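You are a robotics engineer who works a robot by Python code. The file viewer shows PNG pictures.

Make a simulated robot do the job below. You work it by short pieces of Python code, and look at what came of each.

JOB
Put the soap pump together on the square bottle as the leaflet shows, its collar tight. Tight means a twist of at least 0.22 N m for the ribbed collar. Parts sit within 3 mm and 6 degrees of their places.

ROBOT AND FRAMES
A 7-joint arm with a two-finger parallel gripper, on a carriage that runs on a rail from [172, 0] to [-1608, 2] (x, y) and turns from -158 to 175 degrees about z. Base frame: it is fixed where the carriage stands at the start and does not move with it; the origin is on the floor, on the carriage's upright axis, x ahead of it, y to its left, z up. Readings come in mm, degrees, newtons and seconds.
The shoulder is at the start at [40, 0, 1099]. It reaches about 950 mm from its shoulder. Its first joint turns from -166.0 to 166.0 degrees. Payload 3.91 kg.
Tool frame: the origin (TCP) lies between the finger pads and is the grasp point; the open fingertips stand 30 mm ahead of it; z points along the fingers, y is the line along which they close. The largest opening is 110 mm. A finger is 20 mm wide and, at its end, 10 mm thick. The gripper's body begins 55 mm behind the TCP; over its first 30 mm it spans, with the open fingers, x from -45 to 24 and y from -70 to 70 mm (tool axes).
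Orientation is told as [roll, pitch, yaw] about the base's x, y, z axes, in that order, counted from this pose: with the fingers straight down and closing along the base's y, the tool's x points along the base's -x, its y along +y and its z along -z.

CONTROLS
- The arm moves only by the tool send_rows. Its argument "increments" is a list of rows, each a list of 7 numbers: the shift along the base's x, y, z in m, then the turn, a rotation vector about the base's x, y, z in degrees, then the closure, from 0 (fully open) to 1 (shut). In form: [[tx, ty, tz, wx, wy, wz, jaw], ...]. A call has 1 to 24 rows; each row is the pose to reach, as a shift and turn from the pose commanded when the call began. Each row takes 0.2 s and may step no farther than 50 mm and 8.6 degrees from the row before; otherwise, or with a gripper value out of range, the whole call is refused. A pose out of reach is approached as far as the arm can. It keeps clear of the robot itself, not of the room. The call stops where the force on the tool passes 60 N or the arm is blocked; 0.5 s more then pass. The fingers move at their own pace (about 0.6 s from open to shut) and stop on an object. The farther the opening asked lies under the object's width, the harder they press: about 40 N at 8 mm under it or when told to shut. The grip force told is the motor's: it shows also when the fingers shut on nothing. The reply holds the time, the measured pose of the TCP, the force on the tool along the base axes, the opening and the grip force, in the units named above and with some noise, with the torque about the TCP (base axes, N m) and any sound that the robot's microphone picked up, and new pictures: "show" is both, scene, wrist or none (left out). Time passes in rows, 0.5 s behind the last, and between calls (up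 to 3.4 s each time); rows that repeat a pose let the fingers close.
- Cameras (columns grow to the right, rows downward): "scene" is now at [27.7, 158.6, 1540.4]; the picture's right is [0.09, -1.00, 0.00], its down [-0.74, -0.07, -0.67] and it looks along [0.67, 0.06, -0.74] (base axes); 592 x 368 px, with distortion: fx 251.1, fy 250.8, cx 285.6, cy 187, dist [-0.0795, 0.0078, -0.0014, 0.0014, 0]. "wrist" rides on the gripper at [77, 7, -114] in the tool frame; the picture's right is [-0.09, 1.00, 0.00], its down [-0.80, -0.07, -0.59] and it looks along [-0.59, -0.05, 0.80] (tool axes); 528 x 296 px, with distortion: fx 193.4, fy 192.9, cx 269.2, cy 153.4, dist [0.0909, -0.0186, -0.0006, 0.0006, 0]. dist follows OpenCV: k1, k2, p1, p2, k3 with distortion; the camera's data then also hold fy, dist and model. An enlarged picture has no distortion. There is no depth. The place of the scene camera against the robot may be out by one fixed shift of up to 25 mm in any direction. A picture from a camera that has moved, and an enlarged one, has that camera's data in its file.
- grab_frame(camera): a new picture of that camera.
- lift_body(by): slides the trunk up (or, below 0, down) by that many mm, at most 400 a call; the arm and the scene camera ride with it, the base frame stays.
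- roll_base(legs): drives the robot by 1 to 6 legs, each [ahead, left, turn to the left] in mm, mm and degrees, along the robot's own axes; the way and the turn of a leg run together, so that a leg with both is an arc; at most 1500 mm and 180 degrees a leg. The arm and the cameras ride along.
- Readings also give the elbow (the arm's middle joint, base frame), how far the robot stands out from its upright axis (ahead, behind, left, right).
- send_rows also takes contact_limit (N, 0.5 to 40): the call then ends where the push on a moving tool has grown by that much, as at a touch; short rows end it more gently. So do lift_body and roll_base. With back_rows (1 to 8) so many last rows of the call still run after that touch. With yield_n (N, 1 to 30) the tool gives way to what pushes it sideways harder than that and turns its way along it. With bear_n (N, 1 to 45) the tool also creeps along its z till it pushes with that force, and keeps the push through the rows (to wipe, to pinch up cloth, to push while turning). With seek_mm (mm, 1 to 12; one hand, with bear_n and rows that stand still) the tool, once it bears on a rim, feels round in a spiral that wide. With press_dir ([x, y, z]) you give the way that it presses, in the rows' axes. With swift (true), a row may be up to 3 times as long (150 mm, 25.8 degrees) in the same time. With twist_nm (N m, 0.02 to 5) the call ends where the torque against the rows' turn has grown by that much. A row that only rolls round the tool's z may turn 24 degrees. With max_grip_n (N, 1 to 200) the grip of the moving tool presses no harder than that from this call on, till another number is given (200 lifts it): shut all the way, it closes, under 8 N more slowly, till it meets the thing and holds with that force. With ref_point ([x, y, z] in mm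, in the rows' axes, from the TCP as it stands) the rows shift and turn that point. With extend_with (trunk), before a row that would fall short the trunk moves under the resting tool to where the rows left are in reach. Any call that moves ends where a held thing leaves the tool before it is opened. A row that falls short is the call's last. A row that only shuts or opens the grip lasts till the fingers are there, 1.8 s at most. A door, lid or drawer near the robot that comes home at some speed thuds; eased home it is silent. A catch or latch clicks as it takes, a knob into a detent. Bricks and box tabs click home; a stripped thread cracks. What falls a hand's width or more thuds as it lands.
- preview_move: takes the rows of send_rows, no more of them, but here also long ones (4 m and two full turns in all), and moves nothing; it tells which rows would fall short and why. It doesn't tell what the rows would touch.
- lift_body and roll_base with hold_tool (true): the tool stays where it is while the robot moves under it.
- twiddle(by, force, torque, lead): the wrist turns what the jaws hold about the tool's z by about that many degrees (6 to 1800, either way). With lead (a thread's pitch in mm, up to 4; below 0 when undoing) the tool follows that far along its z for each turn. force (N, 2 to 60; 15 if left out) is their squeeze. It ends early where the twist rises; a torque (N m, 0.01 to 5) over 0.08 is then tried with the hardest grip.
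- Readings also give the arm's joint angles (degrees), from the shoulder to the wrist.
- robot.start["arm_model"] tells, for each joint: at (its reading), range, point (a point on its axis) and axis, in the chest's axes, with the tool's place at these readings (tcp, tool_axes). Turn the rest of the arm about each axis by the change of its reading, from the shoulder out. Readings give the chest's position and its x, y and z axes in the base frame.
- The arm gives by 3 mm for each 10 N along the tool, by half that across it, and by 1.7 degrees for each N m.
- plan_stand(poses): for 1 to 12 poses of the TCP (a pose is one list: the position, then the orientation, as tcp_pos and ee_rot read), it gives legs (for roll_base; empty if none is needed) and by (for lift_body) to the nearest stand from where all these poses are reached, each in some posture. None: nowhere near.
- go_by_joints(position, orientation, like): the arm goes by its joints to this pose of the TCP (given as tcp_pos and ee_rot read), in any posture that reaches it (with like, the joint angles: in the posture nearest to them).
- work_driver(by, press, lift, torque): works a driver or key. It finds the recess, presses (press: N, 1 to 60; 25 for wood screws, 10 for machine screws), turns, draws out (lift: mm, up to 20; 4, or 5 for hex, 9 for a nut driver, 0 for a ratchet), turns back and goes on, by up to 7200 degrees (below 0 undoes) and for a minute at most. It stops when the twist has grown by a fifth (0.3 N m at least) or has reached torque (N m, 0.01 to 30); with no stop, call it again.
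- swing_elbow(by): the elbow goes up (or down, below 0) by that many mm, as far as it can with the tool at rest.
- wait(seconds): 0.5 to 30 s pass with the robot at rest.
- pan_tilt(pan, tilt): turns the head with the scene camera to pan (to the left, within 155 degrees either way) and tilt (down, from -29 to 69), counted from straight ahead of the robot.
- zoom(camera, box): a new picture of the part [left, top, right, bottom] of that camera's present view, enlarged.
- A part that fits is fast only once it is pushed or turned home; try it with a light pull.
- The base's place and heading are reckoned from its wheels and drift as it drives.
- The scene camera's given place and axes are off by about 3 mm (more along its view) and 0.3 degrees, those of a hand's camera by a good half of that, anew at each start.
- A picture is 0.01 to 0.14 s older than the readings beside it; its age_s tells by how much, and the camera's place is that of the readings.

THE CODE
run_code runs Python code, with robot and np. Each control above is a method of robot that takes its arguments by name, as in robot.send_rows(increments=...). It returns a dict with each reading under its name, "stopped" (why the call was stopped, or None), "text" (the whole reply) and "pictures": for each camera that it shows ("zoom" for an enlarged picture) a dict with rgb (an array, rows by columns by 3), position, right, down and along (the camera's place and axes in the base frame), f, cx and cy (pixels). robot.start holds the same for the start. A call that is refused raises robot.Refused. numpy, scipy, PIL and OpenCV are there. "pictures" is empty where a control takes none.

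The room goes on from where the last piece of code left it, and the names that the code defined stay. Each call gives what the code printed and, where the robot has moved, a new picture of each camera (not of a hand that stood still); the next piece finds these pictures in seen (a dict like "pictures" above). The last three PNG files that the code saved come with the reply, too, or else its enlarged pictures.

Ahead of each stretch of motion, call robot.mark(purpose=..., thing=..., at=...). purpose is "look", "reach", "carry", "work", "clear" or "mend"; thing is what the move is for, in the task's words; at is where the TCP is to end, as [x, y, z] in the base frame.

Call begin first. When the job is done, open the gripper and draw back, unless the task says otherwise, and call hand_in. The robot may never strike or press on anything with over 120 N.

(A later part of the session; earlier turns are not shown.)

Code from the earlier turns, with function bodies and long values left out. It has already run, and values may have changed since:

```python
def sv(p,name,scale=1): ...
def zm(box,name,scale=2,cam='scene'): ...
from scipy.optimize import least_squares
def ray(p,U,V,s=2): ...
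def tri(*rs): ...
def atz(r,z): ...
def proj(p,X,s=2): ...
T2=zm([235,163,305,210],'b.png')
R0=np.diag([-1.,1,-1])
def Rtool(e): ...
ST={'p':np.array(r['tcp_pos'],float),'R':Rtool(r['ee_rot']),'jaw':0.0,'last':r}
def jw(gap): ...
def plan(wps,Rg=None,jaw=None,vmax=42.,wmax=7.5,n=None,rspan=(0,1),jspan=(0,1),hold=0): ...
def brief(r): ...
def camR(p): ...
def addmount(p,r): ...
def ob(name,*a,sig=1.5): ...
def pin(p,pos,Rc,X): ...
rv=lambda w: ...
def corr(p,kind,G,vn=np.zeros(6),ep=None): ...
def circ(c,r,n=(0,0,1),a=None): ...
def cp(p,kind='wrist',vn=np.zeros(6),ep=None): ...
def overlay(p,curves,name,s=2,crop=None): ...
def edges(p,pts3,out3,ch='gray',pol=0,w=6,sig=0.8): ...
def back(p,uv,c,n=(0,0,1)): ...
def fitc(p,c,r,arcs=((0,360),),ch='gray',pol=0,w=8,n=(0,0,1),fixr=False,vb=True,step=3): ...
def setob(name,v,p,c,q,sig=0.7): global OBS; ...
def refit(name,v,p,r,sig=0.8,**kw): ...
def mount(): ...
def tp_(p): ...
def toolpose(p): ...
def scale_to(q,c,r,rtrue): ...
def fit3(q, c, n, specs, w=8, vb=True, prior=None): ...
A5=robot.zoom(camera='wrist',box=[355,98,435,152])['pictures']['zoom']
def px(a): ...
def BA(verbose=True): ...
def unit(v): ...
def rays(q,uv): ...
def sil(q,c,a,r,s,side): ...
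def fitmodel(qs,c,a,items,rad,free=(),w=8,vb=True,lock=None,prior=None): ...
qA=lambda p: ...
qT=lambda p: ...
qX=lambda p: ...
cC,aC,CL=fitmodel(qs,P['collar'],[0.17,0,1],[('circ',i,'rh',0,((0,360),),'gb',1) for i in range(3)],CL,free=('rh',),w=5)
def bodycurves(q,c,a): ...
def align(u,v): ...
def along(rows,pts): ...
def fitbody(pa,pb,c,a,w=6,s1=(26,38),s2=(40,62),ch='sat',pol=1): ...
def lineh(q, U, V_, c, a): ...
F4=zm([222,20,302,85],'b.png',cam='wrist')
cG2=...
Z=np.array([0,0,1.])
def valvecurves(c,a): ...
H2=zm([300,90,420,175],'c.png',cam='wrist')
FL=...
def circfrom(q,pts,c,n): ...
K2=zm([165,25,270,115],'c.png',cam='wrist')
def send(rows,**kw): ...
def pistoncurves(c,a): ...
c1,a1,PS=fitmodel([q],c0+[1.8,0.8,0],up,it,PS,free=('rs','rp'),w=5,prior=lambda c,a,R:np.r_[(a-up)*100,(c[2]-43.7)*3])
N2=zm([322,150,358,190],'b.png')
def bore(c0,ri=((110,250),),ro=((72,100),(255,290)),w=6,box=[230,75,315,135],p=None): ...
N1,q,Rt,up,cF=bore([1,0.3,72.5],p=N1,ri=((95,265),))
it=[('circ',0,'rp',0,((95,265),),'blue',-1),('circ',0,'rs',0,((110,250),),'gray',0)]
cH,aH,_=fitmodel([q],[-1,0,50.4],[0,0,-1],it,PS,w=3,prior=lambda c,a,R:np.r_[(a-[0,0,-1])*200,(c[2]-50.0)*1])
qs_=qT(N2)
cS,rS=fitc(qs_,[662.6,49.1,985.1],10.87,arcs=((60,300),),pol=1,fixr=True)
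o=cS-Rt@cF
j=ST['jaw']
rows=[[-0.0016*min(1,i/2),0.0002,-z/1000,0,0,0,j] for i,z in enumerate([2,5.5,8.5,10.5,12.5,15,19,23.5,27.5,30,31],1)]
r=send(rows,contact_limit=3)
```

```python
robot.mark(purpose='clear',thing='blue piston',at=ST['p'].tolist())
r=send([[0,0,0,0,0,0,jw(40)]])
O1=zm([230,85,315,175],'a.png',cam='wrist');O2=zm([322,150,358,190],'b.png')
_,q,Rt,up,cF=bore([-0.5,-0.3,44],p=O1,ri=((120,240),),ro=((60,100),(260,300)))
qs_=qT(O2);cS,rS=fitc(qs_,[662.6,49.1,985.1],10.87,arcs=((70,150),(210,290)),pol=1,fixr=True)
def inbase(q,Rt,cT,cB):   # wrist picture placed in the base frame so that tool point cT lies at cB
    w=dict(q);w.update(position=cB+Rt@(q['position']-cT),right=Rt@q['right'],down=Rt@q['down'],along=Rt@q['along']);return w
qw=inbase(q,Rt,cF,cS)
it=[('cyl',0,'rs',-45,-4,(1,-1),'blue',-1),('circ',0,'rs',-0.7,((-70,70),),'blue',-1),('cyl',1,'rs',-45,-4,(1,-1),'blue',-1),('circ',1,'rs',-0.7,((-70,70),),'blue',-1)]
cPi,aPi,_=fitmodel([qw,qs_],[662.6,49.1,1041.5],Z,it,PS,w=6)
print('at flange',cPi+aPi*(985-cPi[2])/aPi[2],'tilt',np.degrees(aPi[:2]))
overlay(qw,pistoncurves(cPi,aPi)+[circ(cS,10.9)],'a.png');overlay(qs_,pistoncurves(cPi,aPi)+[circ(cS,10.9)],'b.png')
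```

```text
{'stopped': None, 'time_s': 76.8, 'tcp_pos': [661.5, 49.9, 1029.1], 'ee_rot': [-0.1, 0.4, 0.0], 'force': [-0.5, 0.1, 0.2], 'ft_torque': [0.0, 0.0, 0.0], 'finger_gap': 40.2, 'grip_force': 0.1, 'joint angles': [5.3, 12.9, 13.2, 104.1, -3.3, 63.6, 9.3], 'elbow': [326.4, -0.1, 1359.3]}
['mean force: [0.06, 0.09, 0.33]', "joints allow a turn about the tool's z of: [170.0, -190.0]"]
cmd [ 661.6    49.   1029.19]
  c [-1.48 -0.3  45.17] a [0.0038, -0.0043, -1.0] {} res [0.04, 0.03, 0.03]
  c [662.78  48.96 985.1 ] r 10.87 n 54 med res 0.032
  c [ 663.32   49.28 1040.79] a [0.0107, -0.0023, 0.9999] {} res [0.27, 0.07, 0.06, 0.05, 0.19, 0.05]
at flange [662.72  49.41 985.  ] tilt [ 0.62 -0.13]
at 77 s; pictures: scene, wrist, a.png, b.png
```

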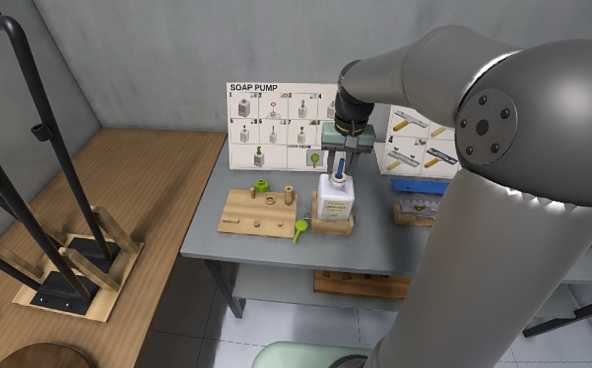

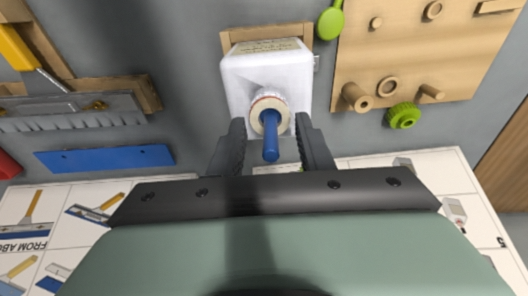

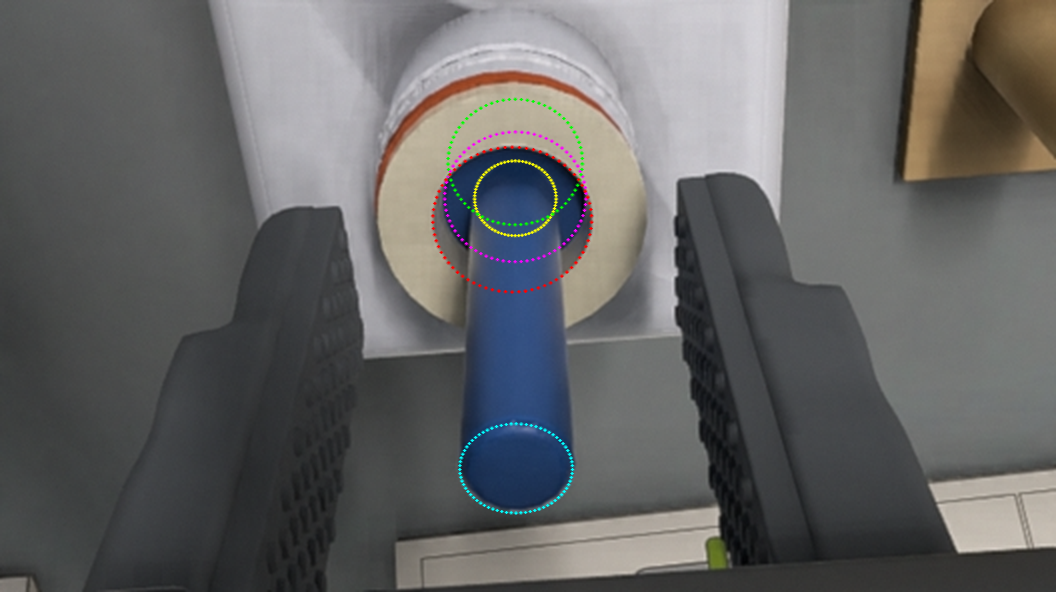

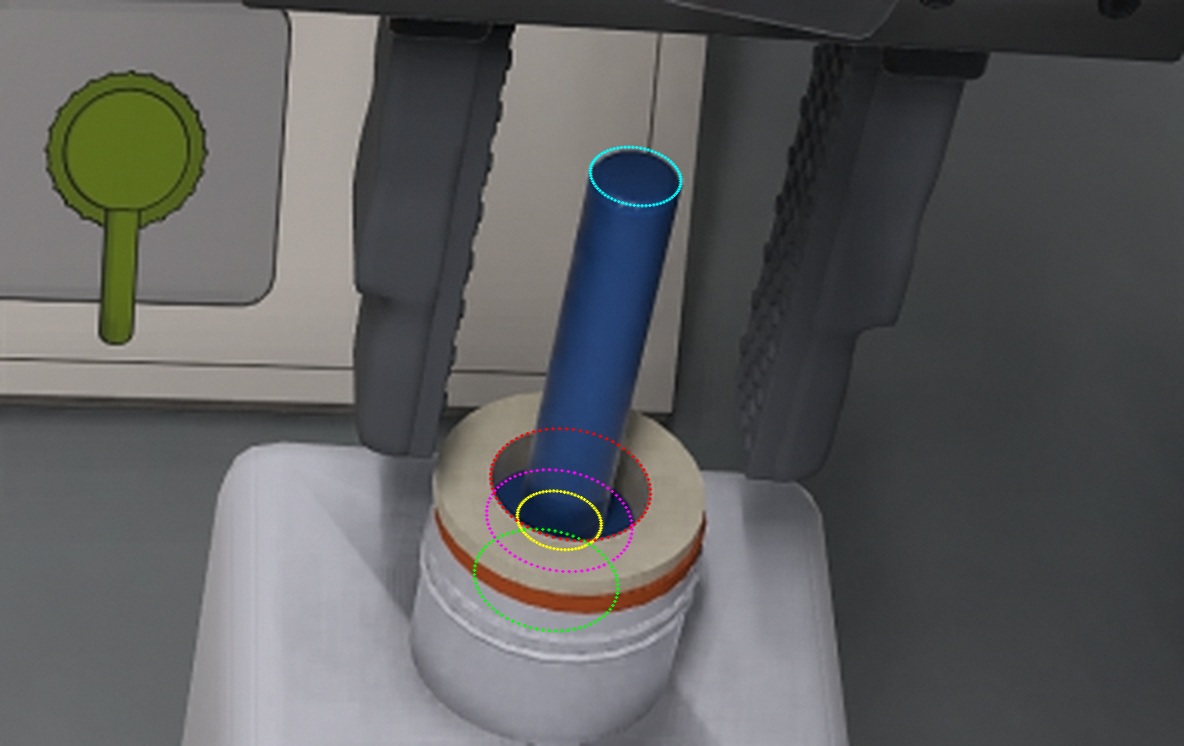

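```python
q=tp_(F4);upF=toolpose(F4)[1].T@Z
print([lineh(q,U,V_,cG2,upF) for U,V_ in ((229,286),(216,208),(822,186),(822,114))])
print(toolpose(K2)[0],toolpose(H2)[0])
qs=[qT(T2),qA(A5),cp(H2,'wrist',np.array([0,-0.5,-0.6,0,0,0])),cp(K2,'wrist',np.array([0,0,-2.5,0,0,0]))]
CL.update(rh=6.6,rboss=11.,rb=22.3,hb=-11.5,h0=-31.5)
it=[('circ',i,'rh',0,((0,360),),'gb',1) for i in range(4)]
cC,aC,CL=fitmodel(qs,cC,aC,it,CL,free=('rh',),w=6)
def collarcurves(c,a): return [circ(c,CL['rh'],a),circ(c,CL['rboss'],a),circ(c+CL['hb']*a,CL['rb'],a),circ(c+CL['h0']*a,CL['rb'],a),circ(c+CL['hb']*a,CL['rboss'],a)]
overlay(qs[3],collarcurves(cC,aC),'a.png');overlay(qs[0],collarcurves(cC,aC),'b.png')
Rc_=align(Z,aC)@R0
pc=cC+aC*(1.5+42)
rows=plan([ST['p']+[0,0,150],[720,170,1130],pc+aC*170,pc],Rg=Rc_,jaw=jw(62),vmax=42,rspan=(0.3,0.9),jspan=(0.3,0.8))
along(rows,[[0,0,30]]);print(robot.preview_move(increments=rows)['text'])
```

```text
[(-7.27, -18.94), (-11.65, -18.87), (-9.5, 19.29), (-13.38, 19.34)]
[818.24 322.8  877.01] [775.64 219.18 864.98]
  c [767.23 277.99 835.37] a [0.2375, -0.0032, 0.9714] {'rh': np.float64(6.63)} res [0.12, 0.13, 0.39, 0.37]
[ 661.   49. 1005.] 0.0
[ 662.   50. 1021.] 0.0
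[ 665.   56. 1048.] 0.0
[ 676.   76. 1078.] 0.0
[ 696.  110. 1088.] 0.0
[ 716.  145. 1079.] 1.0
[ 735.  177. 1061.] 3.0
[ 752.  205. 1037.] 5.0
[ 765.  230. 1007.] 7.0
[775. 250. 973.] 9.0
[780. 265. 934.] 11.0
[779. 274. 897.] 12.0
[775. 277. 870.] 13.0
[772. 278. 854.] 13.0
[770. 278. 848.] 13.0
every row is in reach
at 77 s; pictures: scene, wrist, a.png, b.png
```

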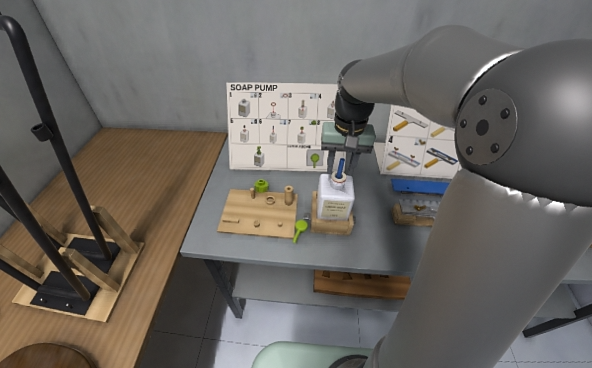

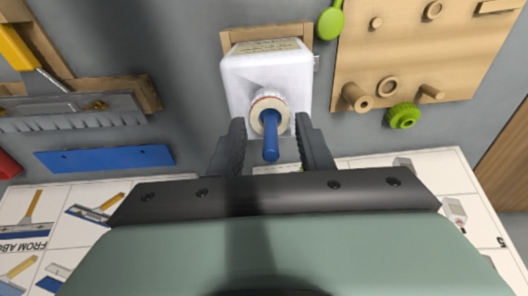

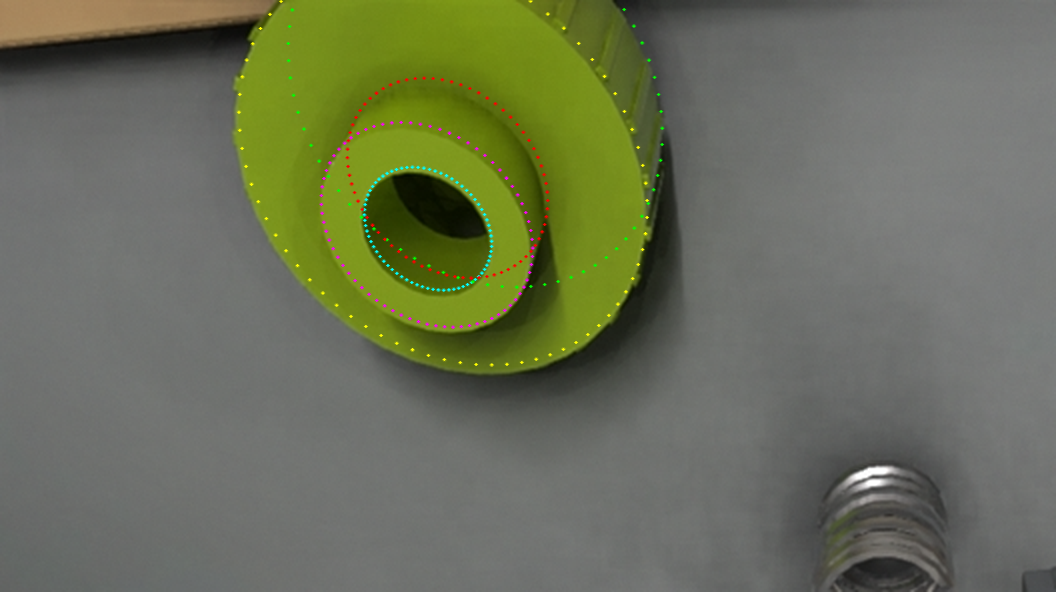

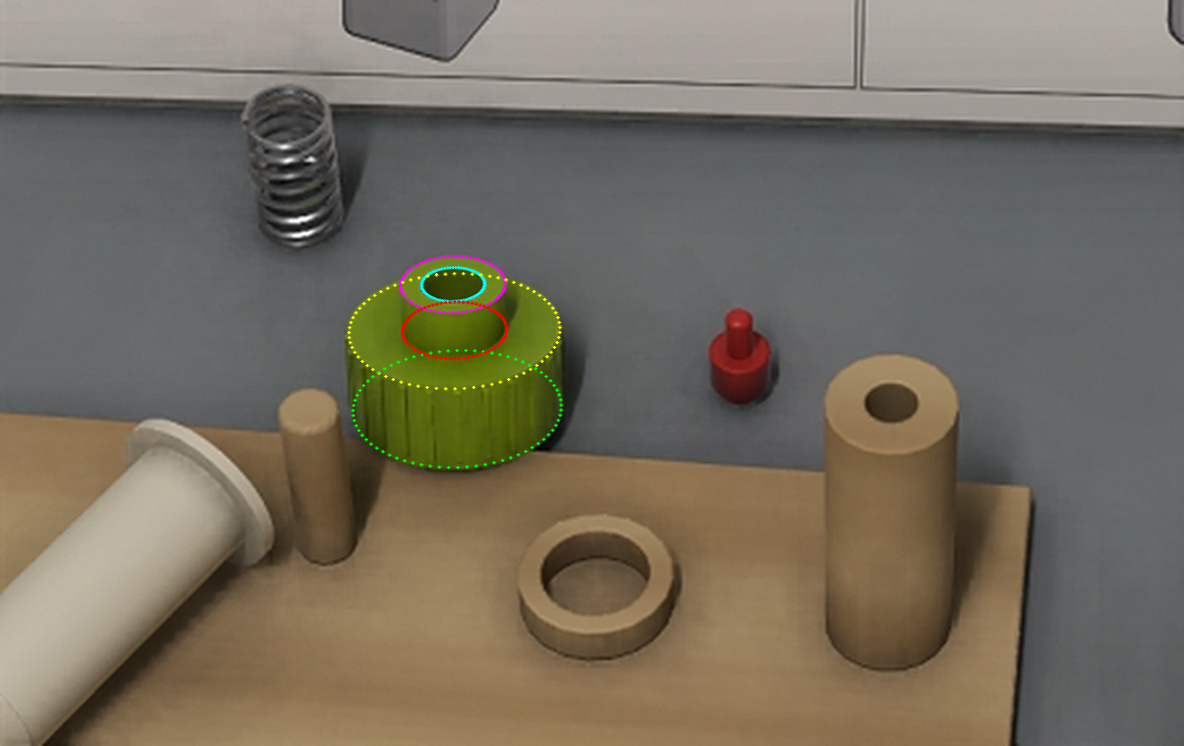

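```python
robot.mark(purpose='reach',thing='ribbed collar',at=(cC+aC*1.5).tolist())
rows=plan([ST['p']+[0,0,110],ST['p']+[0,0,150],[735,200,1110],pc+aC*170,pc],Rg=Rc_,jaw=jw(62),vmax=42,rspan=(0.3,0.9),jspan=(0.0,0.3))
along(rows[:6],[[0,0,30]])
r=send(rows)
Q1=zm([225,70,325,150],'b.png',cam='wrist');tpos,Rt=toolpose(Q1);print(tpos)
q=tp_(Q1);c0=Rt.T@(cC-tpos);a0=Rt.T@aC;print(c0,a0)
CL.update(hb=-10.5,rb=22.6)
it=[('circ',0,'rh',0,((0,360),),'gb',1),('circ',0,'rb','hb',((-60,60),),'gb',-1),('circ',0,'rb','h0',((135,225),),'gb',-1)]
c1,a1,CL=fitmodel([q],c0,a0,it,CL,free=('rb','hb','h0'),w=10,prior=lambda c,a,R:[(c[2]-43.5)*1.0])
overlay(q,collarcurves(c1,a1),'a.png')
```

```text
[ 661.   49. 1004.] 0.0
[ 661.   49. 1020.] 0.0
[ 662.   50. 1045.] 0.0
[ 666.   58. 1079.] 0.0
[ 683.   88. 1098.] 0.0
[ 703.  123. 1093.] 1.0
{'stopped': None, 'time_s': 80.5, 'tcp_pos': [777.0, 278.6, 878.7], 'ee_rot': [0.4, 13.4, 0.0], 'force': [0.4, 0.6, 1.0], 'ft_torque': [0.0, -0.02, 0.04], 'finger_gap': 62.4, 'grip_force': 0.2, 'joint angles': [-16.7, 55.9, 15.4, 58.3, -6.4, 78.7, 28.9], 'elbow': [524.8, 106.8, 1181.4]}
["joints allow a turn about the tool's z of: [160.0, -220.0]"]
cmd [777.56 277.85 877.63]
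[777.34 279.76 879.62]
[-0.33 -1.99 45.38] [-0.01  0.   -1.  ]
  c [ 1.71 -0.73 43.43] a [-0.0099, 0.0045, -0.9999] {'rb': np.float64(22.14), 'hb': np.float64(-10.31), 'h0': np.float64(-31.2)} res [0.02, 0.02, 0.06]
at 80 s; pictures: scene, wrist, b.png, a.png
```

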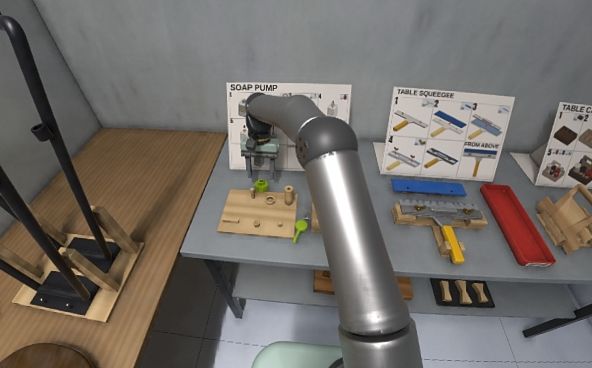

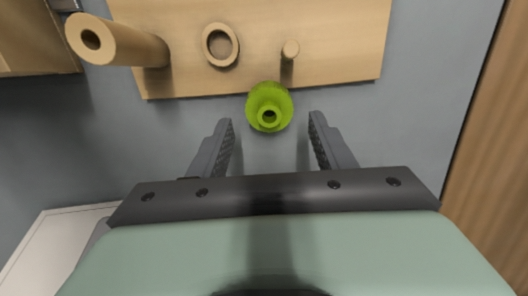

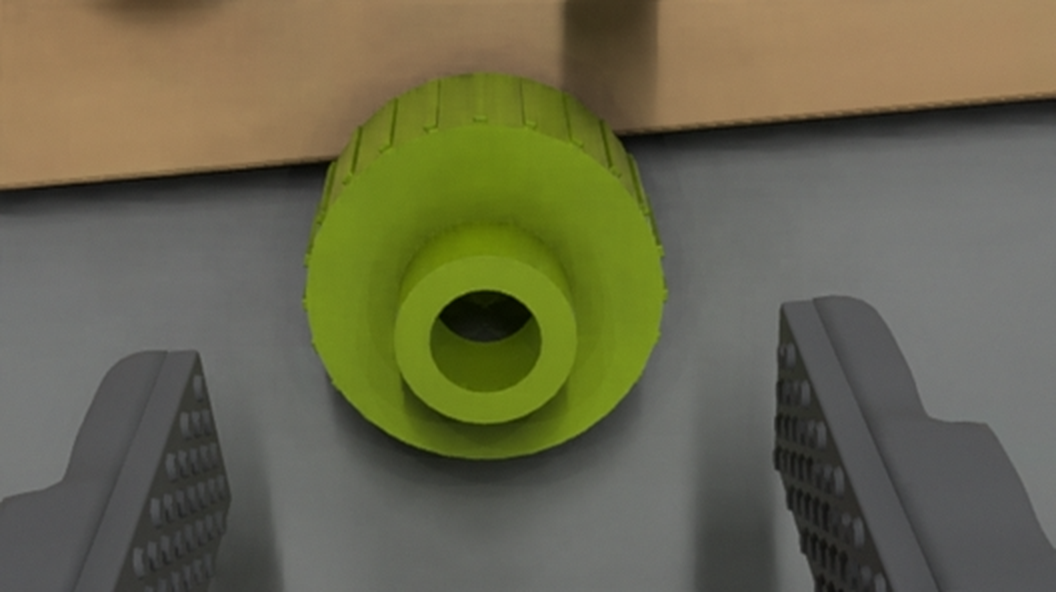

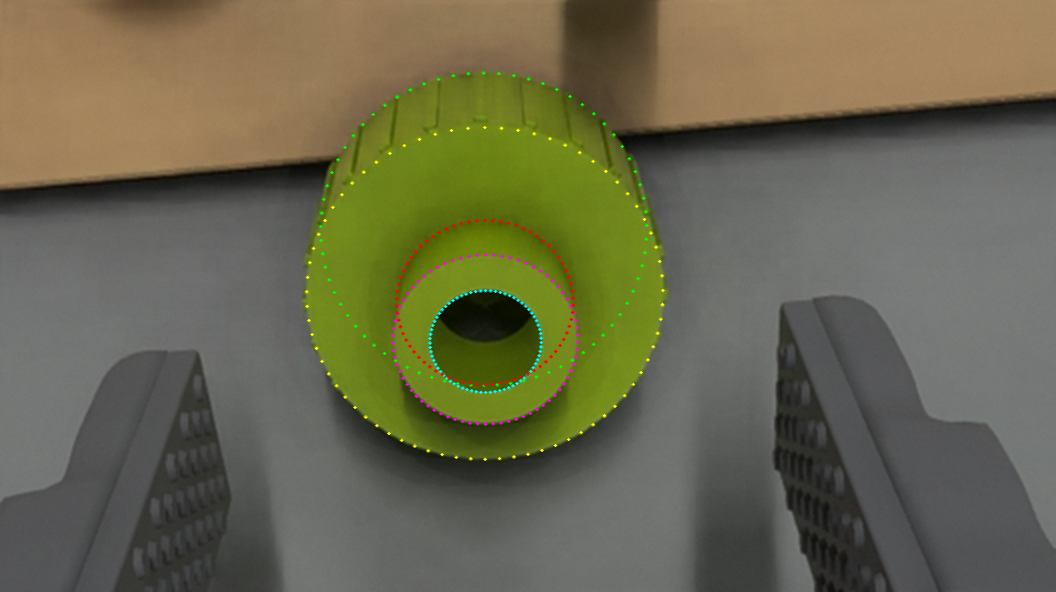

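```python
c1b=scale_to(q,c1,1,1.004)
dR=align([0,0,-1],unit(a1+a0));Rn=Rt@dR
dp=Rt@c1b-Rn@np.array([0,0,2.8]);print(dp)
r=send(plan([ST['p']+dp],Rg=(Rn@Rt.T)@ST['R'],jaw=jw(56),vmax=12))
def fitcollar(c0,name='a.png',free=(),far=((-60,60),),w=8,p=None,pr=0.0):
    if p is None: p=robot.zoom(camera='wrist',box=[225,85,325,165])['pictures']['zoom']
    q=tp_(p)
    it=[('circ',0,'rh',0,((0,360),),'gb',1),('circ',0,'rb','hb',far,'gb',-1),('circ',0,'rb','h0',((140,220),),'gb',-1)]
    c,a,cl=fitmodel([q],c0,[0,0,-1],it,CL,free=free,w=w,prior=lambda c,a,R:[(c[2]-c0[2])*pr]);overlay(q,collarcurves(c,a),name);return p,c,a
Q2,c2c,a2c=fitcollar([0,0,2.8]);print(toolpose(Q2)[0])
```

```text
[-10.83  -0.54 -39.85]
{'stopped': None, 'time_s': 82.2, 'tcp_pos': [766.1, 278.1, 835.3], 'ee_rot': [0.2, 14.0, 0.0], 'force': [-0.2, -0.5, -0.2], 'ft_torque': [-0.02, 0.01, 0.01], 'finger_gap': 57.8, 'grip_force': 0.0, 'joint angles': [-16.5, 57.1, 15.0, 63.2, -6.4, 73.3, 29.0], 'elbow': [528.9, 105.7, 1172.2]}
["joints allow a turn about the tool's z of: [160.0, -220.0]"]
cmd [766.73 277.3  837.78]
  c [-0.27  1.56  0.34] a [-0.0013, 0.0036, -1.0] {} res [0.04, 0.03, 0.03]
[766.01 278.46 836.86]
at 82 s; pictures: scene, wrist, a.png
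```

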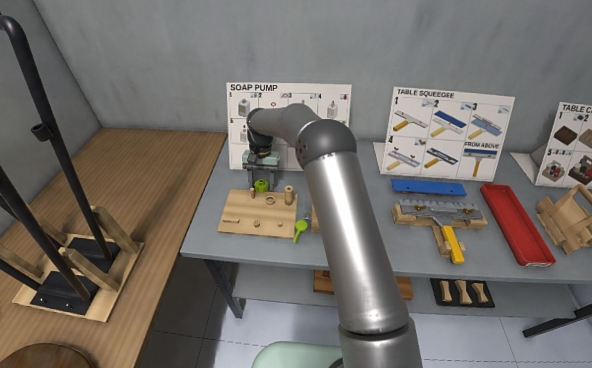

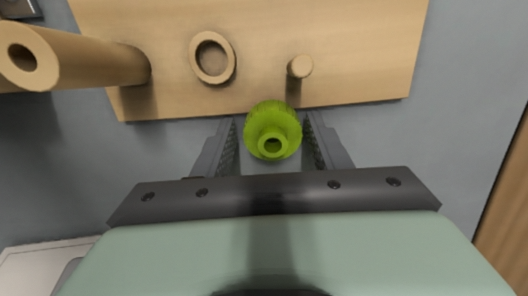

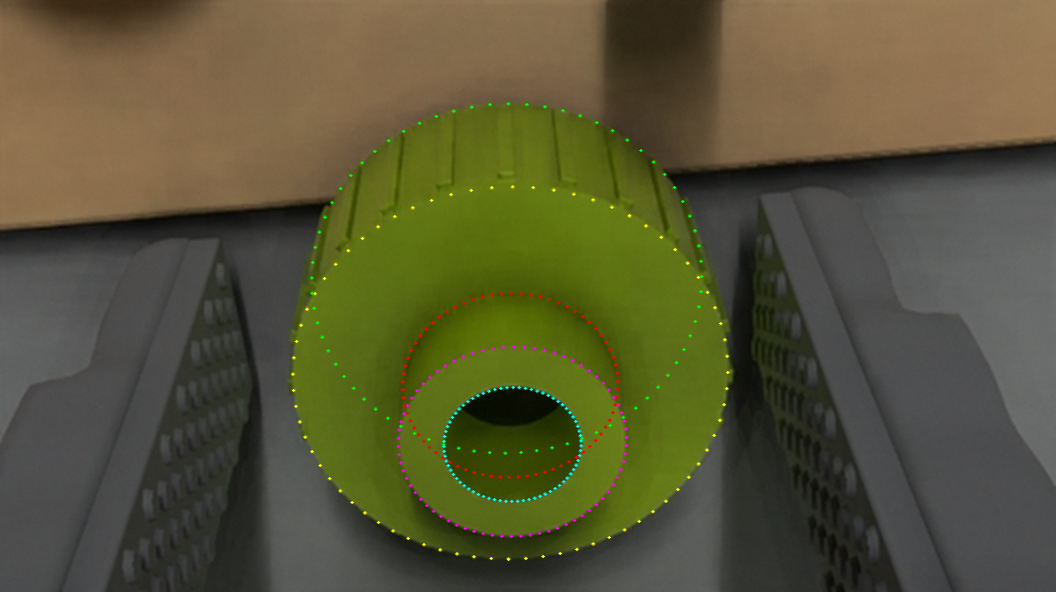

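```python
r=send([[0.0002,0.0013,0.0005,0,0,0,jw(52)],[0.0002,0.0013,0.0005,0,0,0,jw(36)]],max_grip_n=25)
Q3,c2c,a2c=fitcollar([0,0,0.8],far=((-45,45),))
```

```text
{'stopped': None, 'time_s': 83.3, 'tcp_pos': [766.2, 279.3, 838.7], 'ee_rot': [0.2, 14.1, 0.0], 'force': [0.6, -0.3, -0.2], 'ft_torque': [-0.02, 0.04, -0.01], 'finger_gap': 44.4, 'grip_force': 23.4, 'joint angles': [-16.7, 57.2, 15.0, 62.7, -6.4, 73.7, 29.1], 'elbow': [527.3, 107.5, 1174.8]}
["joints allow a turn about the tool's z of: [160.0, -220.0]"]
cmd [766.93 278.6  838.28]
  c [-0.75  0.13  1.54] a [-0.0014, 0.0044, -1.0] {} res [0.05, 0.05, 0.03]
at 83 s; pictures: scene, wrist, a.png
```

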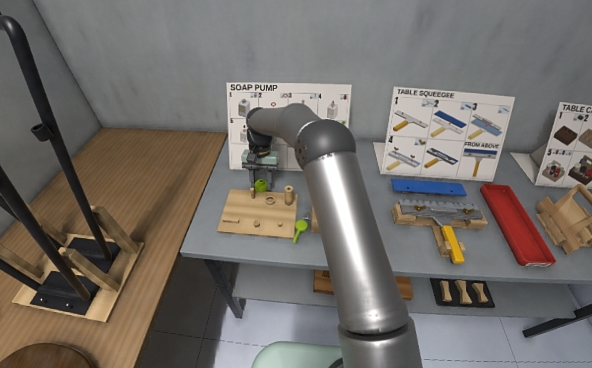

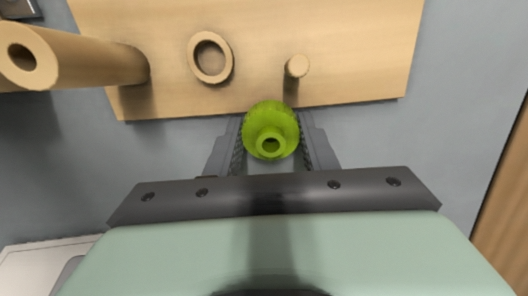

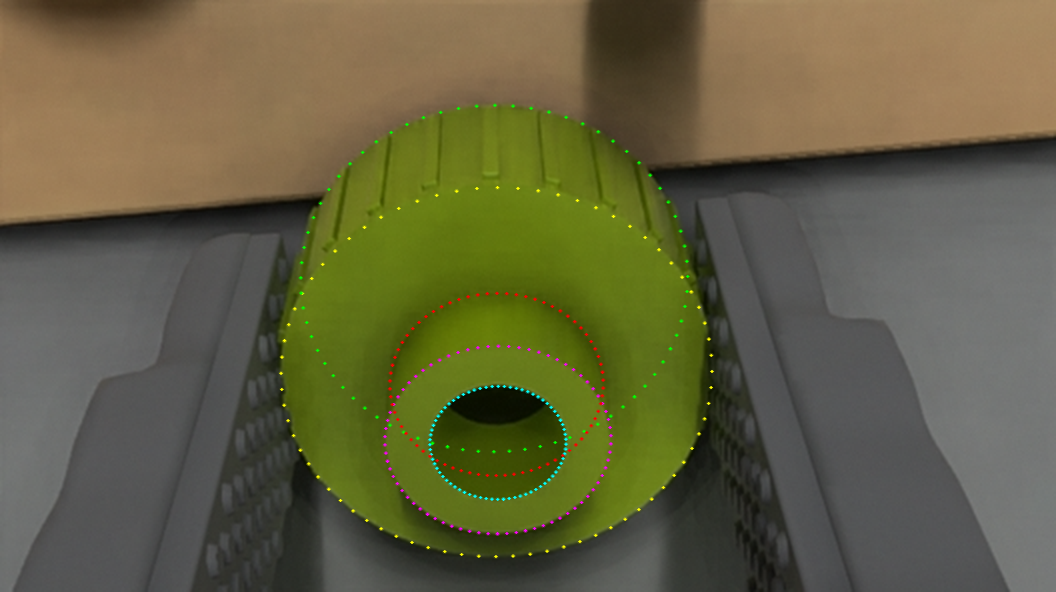

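```python
robot.mark(purpose='carry',thing='ribbed collar over the stem onto the neck',at=[662.2,48.8,1008])
pg=np.array([662.2,48.8,1062])
rows=plan([ST['p']+aC*170,[760,220,1170],pg+[0,0,140],pg+[0,0,110],pg],Rg=R0,vmax=38,rspan=(0.1,0.7))
along(rows,[[0,0,33]])
r=send(rows)
U1,c3c,a3c=fitcollar([-0.75,0.13,1.5],far=((-45,45),),name='c.png')
U2=zm([230,65,315,125],'a.png',cam='wrist');U3=zm([320,146,362,192],'b.png');tpos,Rt=toolpose(U2);print(tpos,Rt.T@Z)
```

```text
[760. 279. 810.] 0.0
[762. 278. 820.] 0.0
[765. 278. 838.] 0.0
[769. 275. 863.] 1.0
[772. 271. 895.] 2.0
[773. 263. 931.] 4.0
[771. 252. 965.] 6.0
[766. 238. 998.] 7.0
[ 758.  221. 1028.] 9.0
[ 748.  201. 1057.] 10.0
[ 736.  178. 1082.] 12.0
[ 722.  153. 1103.] 13.0
[ 706.  124. 1119.] 14.0
[ 689.   94. 1126.] 14.0
[ 671.   65. 1115.] 14.0
[ 664.   52. 1087.] 14.0
[ 662.   49. 1062.] 14.0
[ 662.   49. 1044.] 14.0
[ 662.   49. 1033.] 14.0
[ 662.   49. 1029.] 14.0
{'stopped': None, 'time_s': 87.6, 'tcp_pos': [659.6, 48.5, 1061.0], 'ee_rot': [0.2, -0.3, -0.1], 'force': [0.6, -0.2, -0.9], 'ft_torque': [-0.01, -0.02, 0.0], 'finger_gap': 44.4, 'grip_force': 22.9, 'joint angles': [4.6, 10.8, 12.0, 101.5, -2.4, 67.6, 8.3], 'elbow': [314.6, -0.6, 1365.0]}
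["joints allow a turn about the tool's z of: [170.0, -230.0]"]
cmd [ 662.2   48.8 1062. ]
  c [-0.88  0.1   1.8 ] a [-0.0045, 0.0036, -1.0] {} res [0.06, 0.06, 0.05]
[ 660.08   49.39 1061.74] [-0.01 -0.   -1.  ]
at 88 s; pictures: scene, wrist, c.png, a.png, b.png
```

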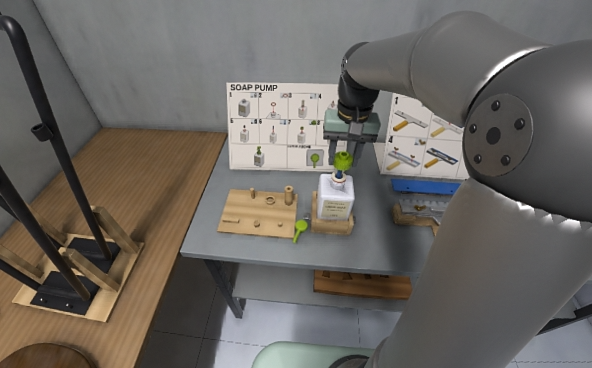

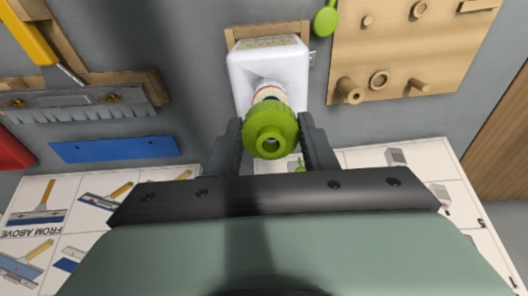

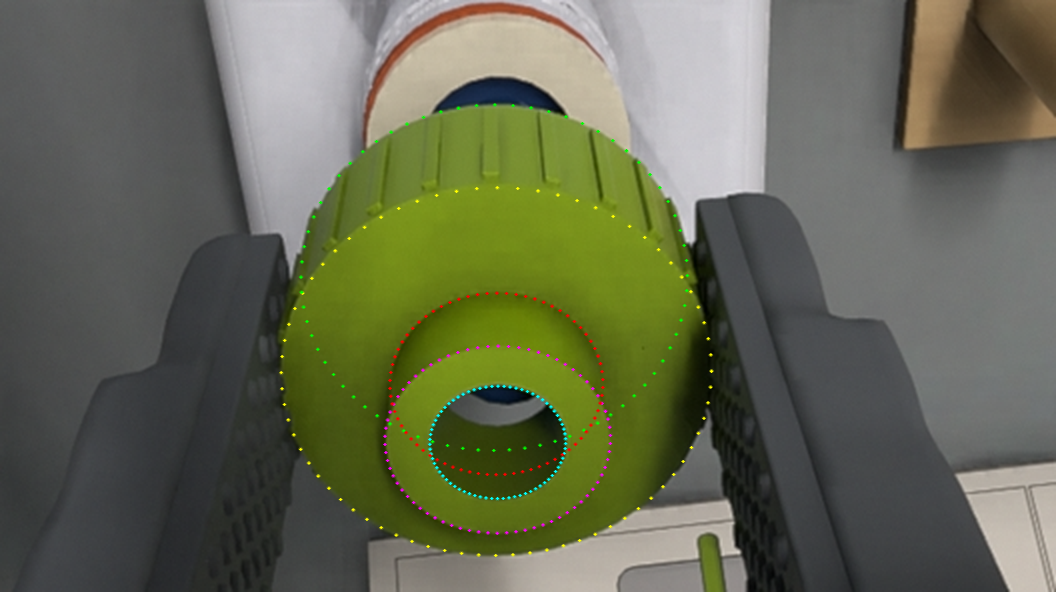

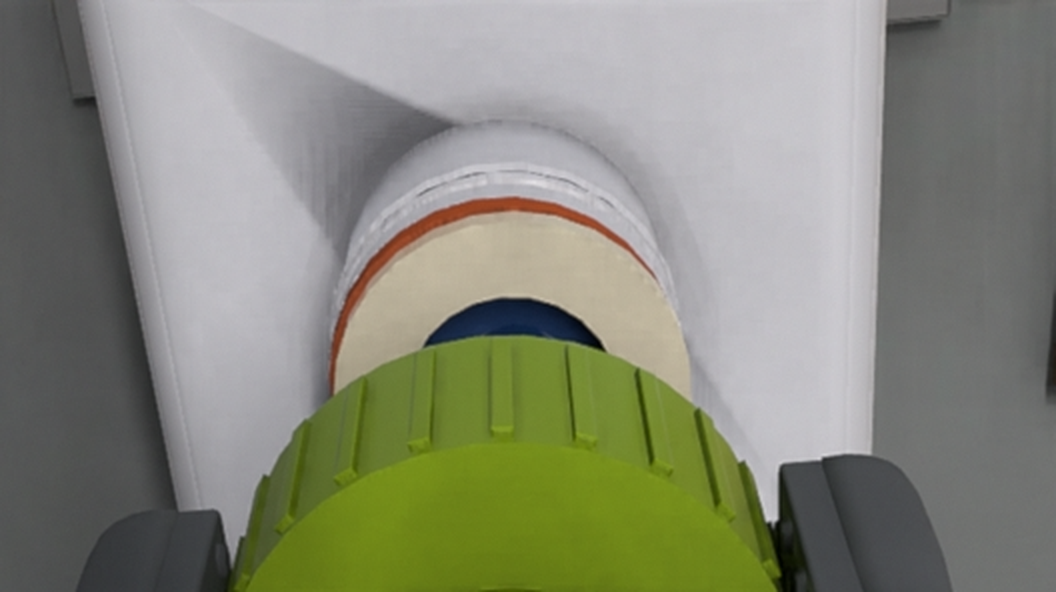

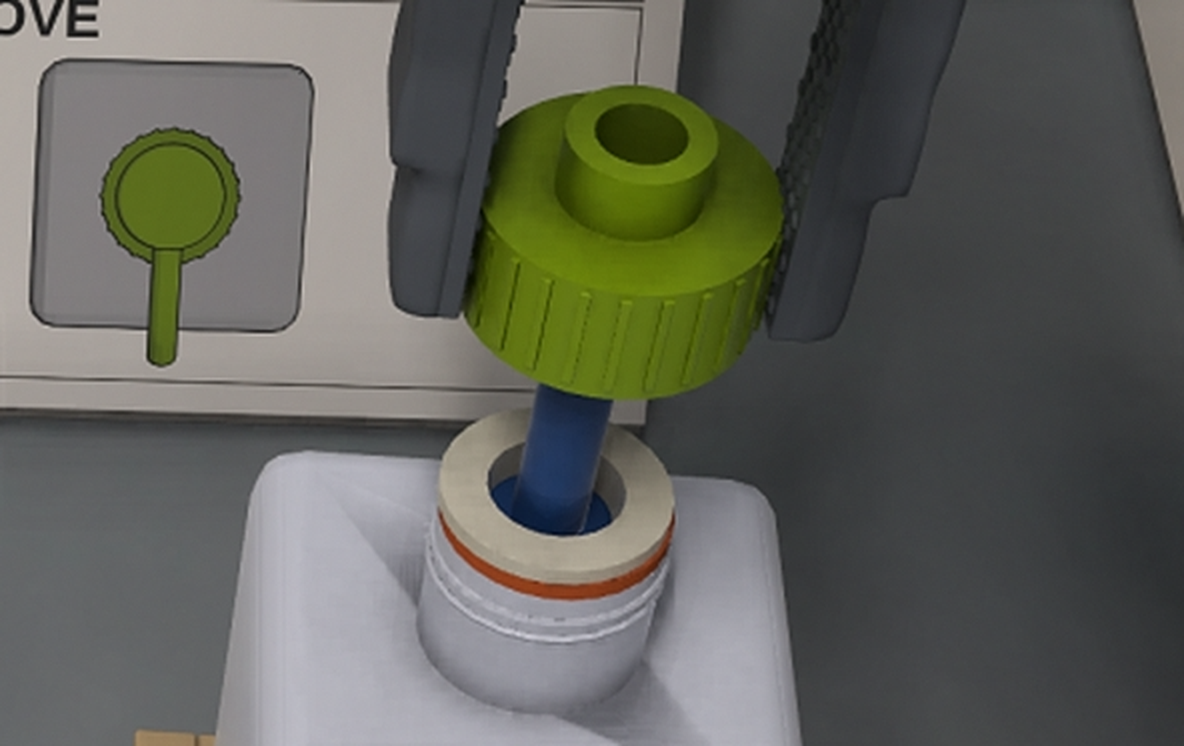

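```python
_,q,Rt,up,cF=bore([-1.5,0.5,76.5],p=U2,ri=((130,230),),ro=((92,110),(240,262)),w=8)
qs_=qT(U3);cS,rS=fitc(qs_,[662.6,49.1,985.1],10.87,arcs=((70,150),(210,290)),pol=1,fixr=True)
print('stem top in tool (from flange)',cF+Rt.T@(cPi-[662.78,48.96,985.1]))
q1=tp_(U1)
c,rr=circfrom(q1,[[472,395],[487,401],[503,403],[520,402],[535,398]],np.array([0,0,21.3]),up);print('stem far edge',c,rr, back(q1,px([[503,403]]),np.array([0,0,21.3]),up))
qw=inbase(tp_(U1),Rt,cF,cS)
o=cS-Rt@cF
it=[('circ',0,'rh',0,((0,360),),'gb',1),('circ',1,'rh',0,((0,360),),'gb',1),('circ',1,'rb','h0',((110,250),),'gb',-1),('circ',0,'rb','h0',((140,220),),'gb',-1),('circ',0,'rb','hb',((-45,45),),'gb',-1)]
cj,aj,cl=fitmodel([qw,qs_],o+Rt@c3c,Z,it,CL,free=('rh','rb','hb','h0'),w=6);print('collar in tool',Rt.T@(cj-o),'collar base',cj,'stem',cPi)
overlay(qs_,collarcurves(cj,aj)+pistoncurves(cPi,aPi),'a.png')
```

```text
c [-1.07  0.65 73.33] a [-0.0069, -0.0008, -1.0] {} res [0.09, 0.22, 0.06]
  c [662.53  49.07 985.1 ] r 10.87 n 54 med res 0.034
stem top in tool (from flange) [-2.    0.92 17.64]
stem far edge [-1.22  1.33 21.31] 7.5059134567565495 [[-8.64  0.27 21.36]]
  c [ 659.33   48.76 1060.45] a [-0.056, 0.0113, 0.9984] {'rh': np.float64(6.44), 'rb': np.float64(22.0), 'hb': np.float64(-12.92), 'h0': np.float64(-32.56)} res [0.06, 0.09, 0.12, 0.06, 0.04]
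collar in tool [ 1.61  0.27 -2.05] collar base [ 659.33   48.76 1060.45] stem [ 663.32   49.28 1040.79]
at 88 s; pictures: a.png
```

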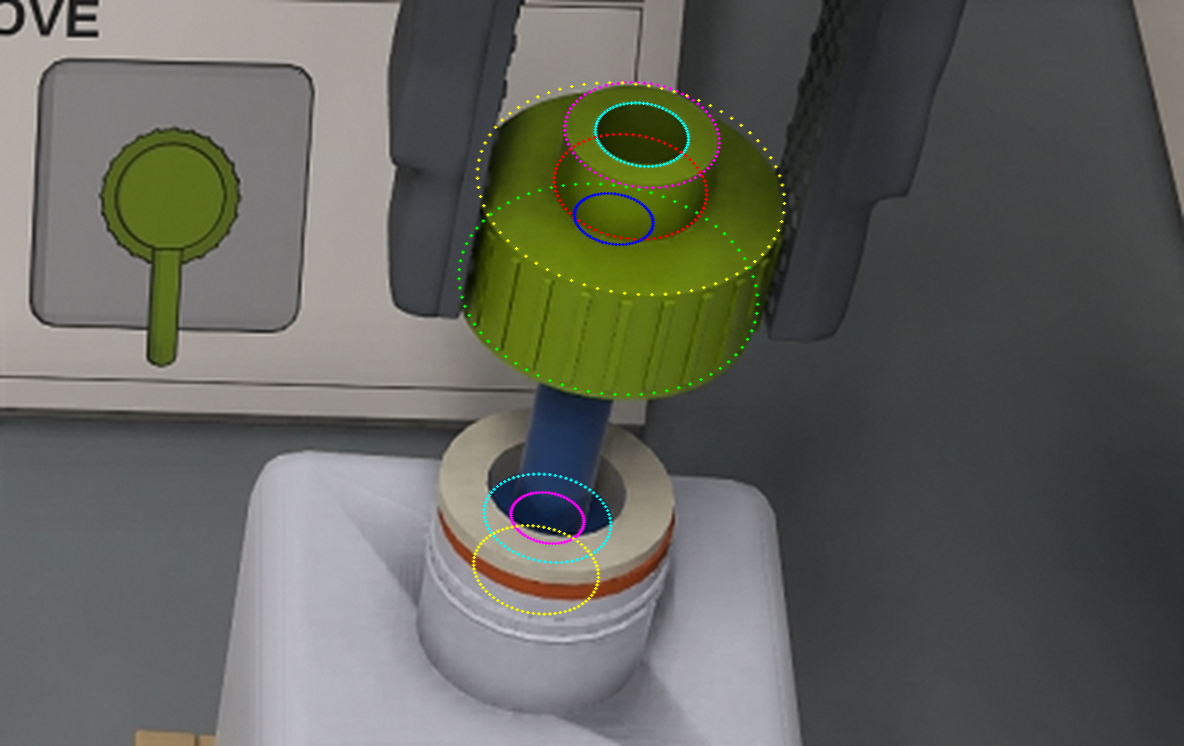

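```python
cw,rw=fitc(q,[-2,0.6,76.5],10.89,arcs=((130,230),),pol=1,w=8,n=up,fixr=True)
ch,rh_=fitc(qs_,[661,49,1060],6.63,ch='gb',pol=1,w=6)
for k in (-3,-2,-1,0,1,2):
    cw,_=fitc(q,[-2-0.4*k,0.6,76.5+k],10.89,arcs=((130,230),),pol=1,w=8,n=up,fixr=True,vb=False)
    o=cS-Rt@cw;X=o+Rt@c3c;oo,dd=qs_['position'],unit(ch-qs_['position'])
    print(k,cw,'collar',X,'miss',(X-oo)-((X-oo)@dd)*dd,'stem top in tool',Rt.T@(cPi+[-0.2,0.1,0]-o))
```

```text
c [-2.21  0.75 76.5 ] r 10.89 n 34 med res 0.022
  c [ 659.94   48.65 1060.  ] r 6.73 n 120 med res 0.043
-3 [-1.16  0.83 73.5 ] collar [ 661.76   48.4  1056.79] miss [-0.8   0.28 -1.05] stem top in tool [-2.13  1.09 17.82]
-2 [-1.51  0.8  74.5 ] collar [ 661.4    48.43 1057.79] miss [-0.47  0.17 -0.62] stem top in tool [-2.48  1.07 18.82]
-1 [-1.86  0.78 75.5 ] collar [ 661.04   48.45 1058.79] miss [-0.14  0.06 -0.19] stem top in tool [-2.83  1.04 19.82]
0 [-2.21  0.75 76.5 ] collar [ 660.68   48.48 1059.79] miss [ 0.19 -0.06  0.24] stem top in tool [-3.19  1.02 20.82]
1 [-2.56  0.73 77.5 ] collar [ 660.32   48.5  1060.78] miss [ 0.52 -0.18  0.67] stem top in tool [-3.54  1.   21.82]
2 [-2.91  0.71 78.5 ] collar [ 659.97   48.53 1061.78] miss [ 0.85 -0.29  1.1 ] stem top in tool [-3.89  0.97 22.82]
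at 88 s; pictures: none, as the robot has not moved
```

```python
j=ST['jaw']
rows=[[0.0017,0.0006,-z/1000,0,0,0,j] for z in [0.5,2.5,4.5,6.5,9,13,18,23,28,33,37,39]]
r=send(rows,contact_limit=3)
U4=zm([225,75,325,165],'a.png',cam='wrist');U5=zm([320,150,362,196],'b.png')
```

```text
{'stopped': "stopped in row 5: the force on the tool changed by as much as was asked; the commanded pose now lies on the row's line, as far along as the tool got", 'time_s': 89.2, 'tcp_pos': [663.1, 50.2, 1057.6], 'ee_rot': [0.2, -0.3, -0.1], 'force': [0.5, 0.2, 0.4], 'ft_torque': [-0.01, -0.01, 0.04], 'finger_gap': 44.4, 'grip_force': 23.4, 'joint angles': [4.4, 11.5, 12.0, 101.3, -2.5, 67.2, 8.5], 'elbow': [318.3, -2.9, 1366.1]}
["joints allow a turn about the tool's z of: [170.0, -190.0]", "stopped in row 5: the force on the tool changed by as much as was asked; the commanded pose now lies on the row's line, as far along as the tool got"]
cmd [ 663.9    49.4  1057.57]
at 89 s; pictures: scene, wrist, a.png, b.png
```

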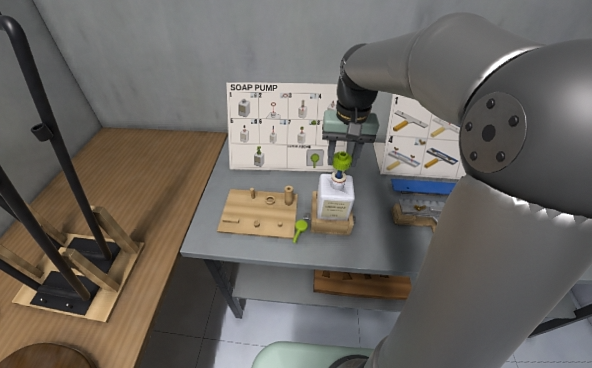

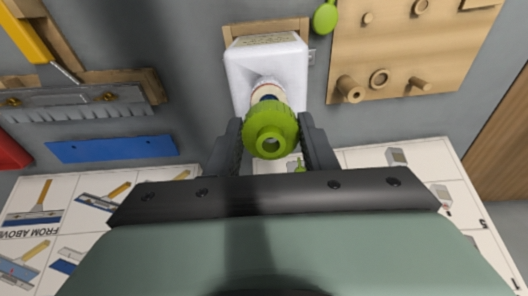

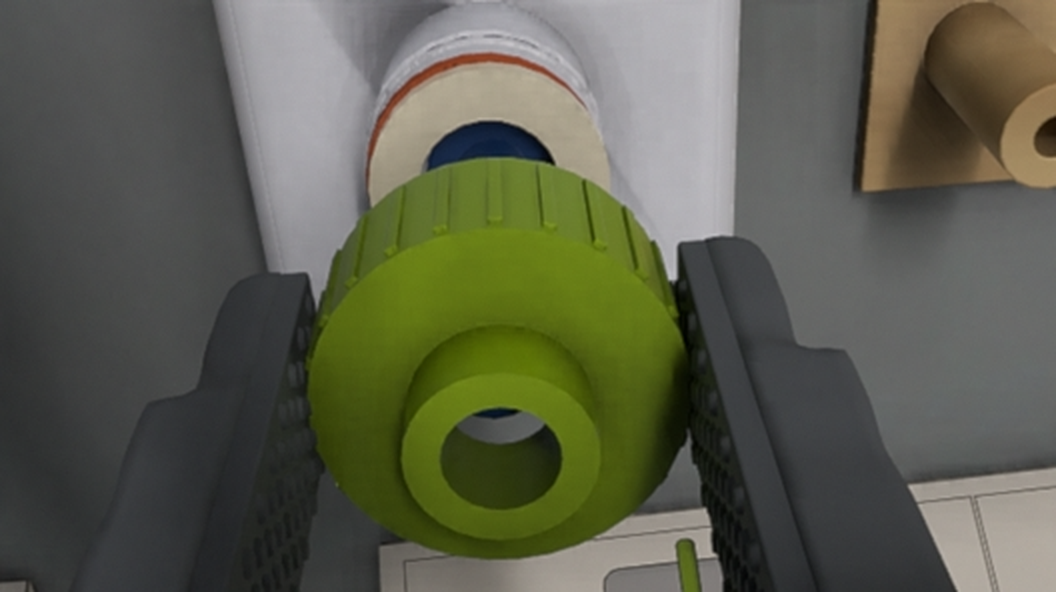

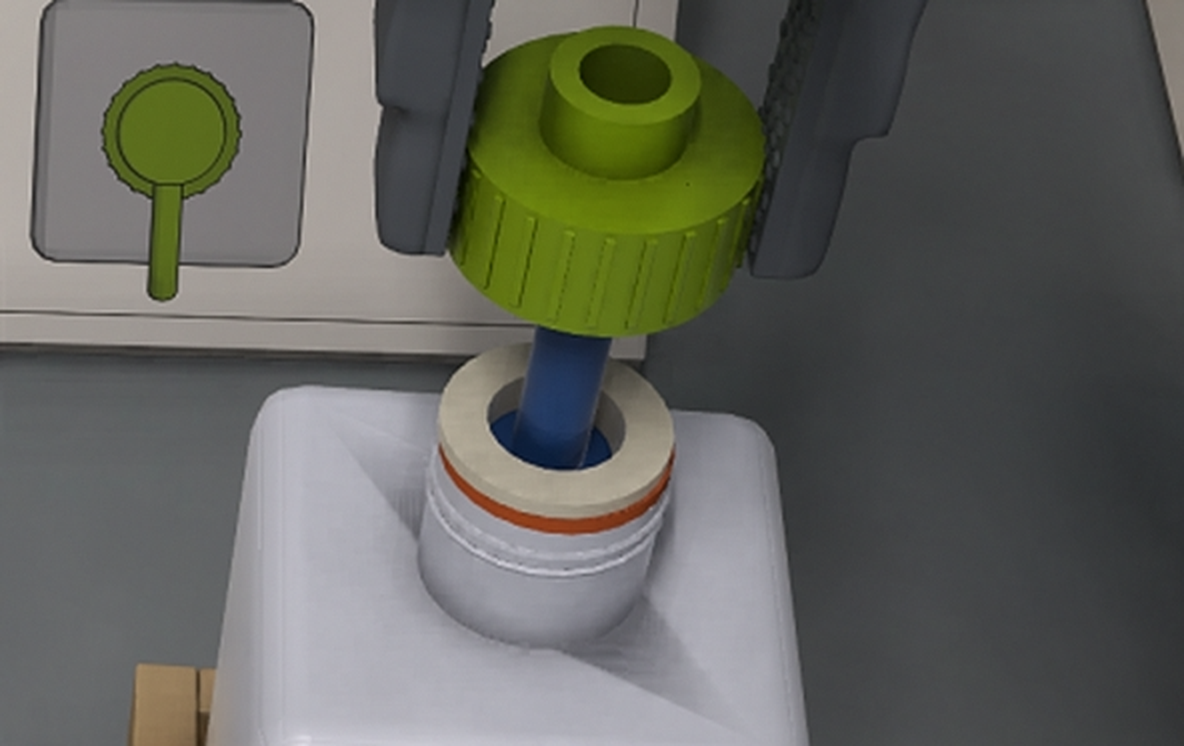

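```python
def locate(pw,ps,cw0,zc):
    q=tp_(pw);tpos,Rt=toolpose(pw);up=Rt.T@Z;qs_=qT(ps)
    cS,_=fitc(qs_,[662.6,49.1,985.1],10.87,arcs=((70,150),(210,290)),pol=1,fixr=True)
    ch,_=fitc(qs_,[662.5,49,zc],6.68,ch='gb',pol=1,w=10)
    cw,_=fitc(q,cw0,10.89,arcs=((135,225),),pol=1,w=8,n=up,fixr=True)
    def f(k):
        c=q['position']+(cw-q['position'])*(1+k[0]);o=cS-Rt@c;X=o+Rt@c3c;oo,dd=qs_['position'],unit(ch-qs_['position']);return (X-oo)-((X-oo)@dd)*dd
    k=least_squares(f,[0.]).x;c=q['position']+(cw-q['position'])*(1+k[0]);o=cS-Rt@c
    print('bore in tool',c,'tcp',o,'collar',o+Rt@c3c,'miss',f(k));return q,Rt,o,qs_
q,Rt,o,qs_=locate(U4,U5,[1,0,73],1056)
zs=(Rt.T@(cPi-o))[2];print('stem in tool',Rt.T@(cPi-o))
print('stem far edge',back(q,px([[497,418]]),np.array([0,0,zs+0.6]),Rt.T@Z),'hole low edge',[back(q,px([[500,444]]),np.array([0,0,z]),Rt.T@Z) for z in (13,15,17)])
it=[('cyl',0,'rs',-50,-42,(1,-1),'blue',-1)]
cc,aa,_=fitmodel([qs_],cPi,aPi,it,PS,w=4,prior=lambda c,a,R:np.r_[(a-aPi)*20,c[2]-cPi[2],c[0]-cPi[0]])
U6=zm([255,130,290,160],'a.png',cam='wrist');q6=tp_(U6)
overlay(q6,[circ(c3c,6.63,a3c),circ(c3c-13.5*a3c,6.63,a3c),circ(Rt.T@(cPi-o)+[0,0,.6],5.75)],'a.png')
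```

```text
c [662.79  49.05 985.1 ] r 10.87 n 54 med res 0.031
  c [ 663.68   50.12 1056.  ] r 6.73 n 120 med res 0.042
  c [ 1.01 -0.92 73.  ] r 10.89 n 30 med res 0.028
bore in tool [ 1.45 -0.88 71.91] tcp [ 663.77   49.96 1057.02] collar [ 664.66   50.05 1055.22] miss [0.03 0.12 0.01]
stem in tool [ 0.56 -0.67 16.23]
stem far edge [[-4.88 -0.57 16.86]] hole low edge [array([[-6.15, -0.34, 13.04]]), array([[-7.47, -0.43, 15.05]]), array([[-8.78, -0.53, 17.06]])]
  c [ 663.36   49.3  1040.79] a [0.003, -0.0016, 1.0] {} res [0.06, 0.09]
at 89 s; pictures: a.png
```

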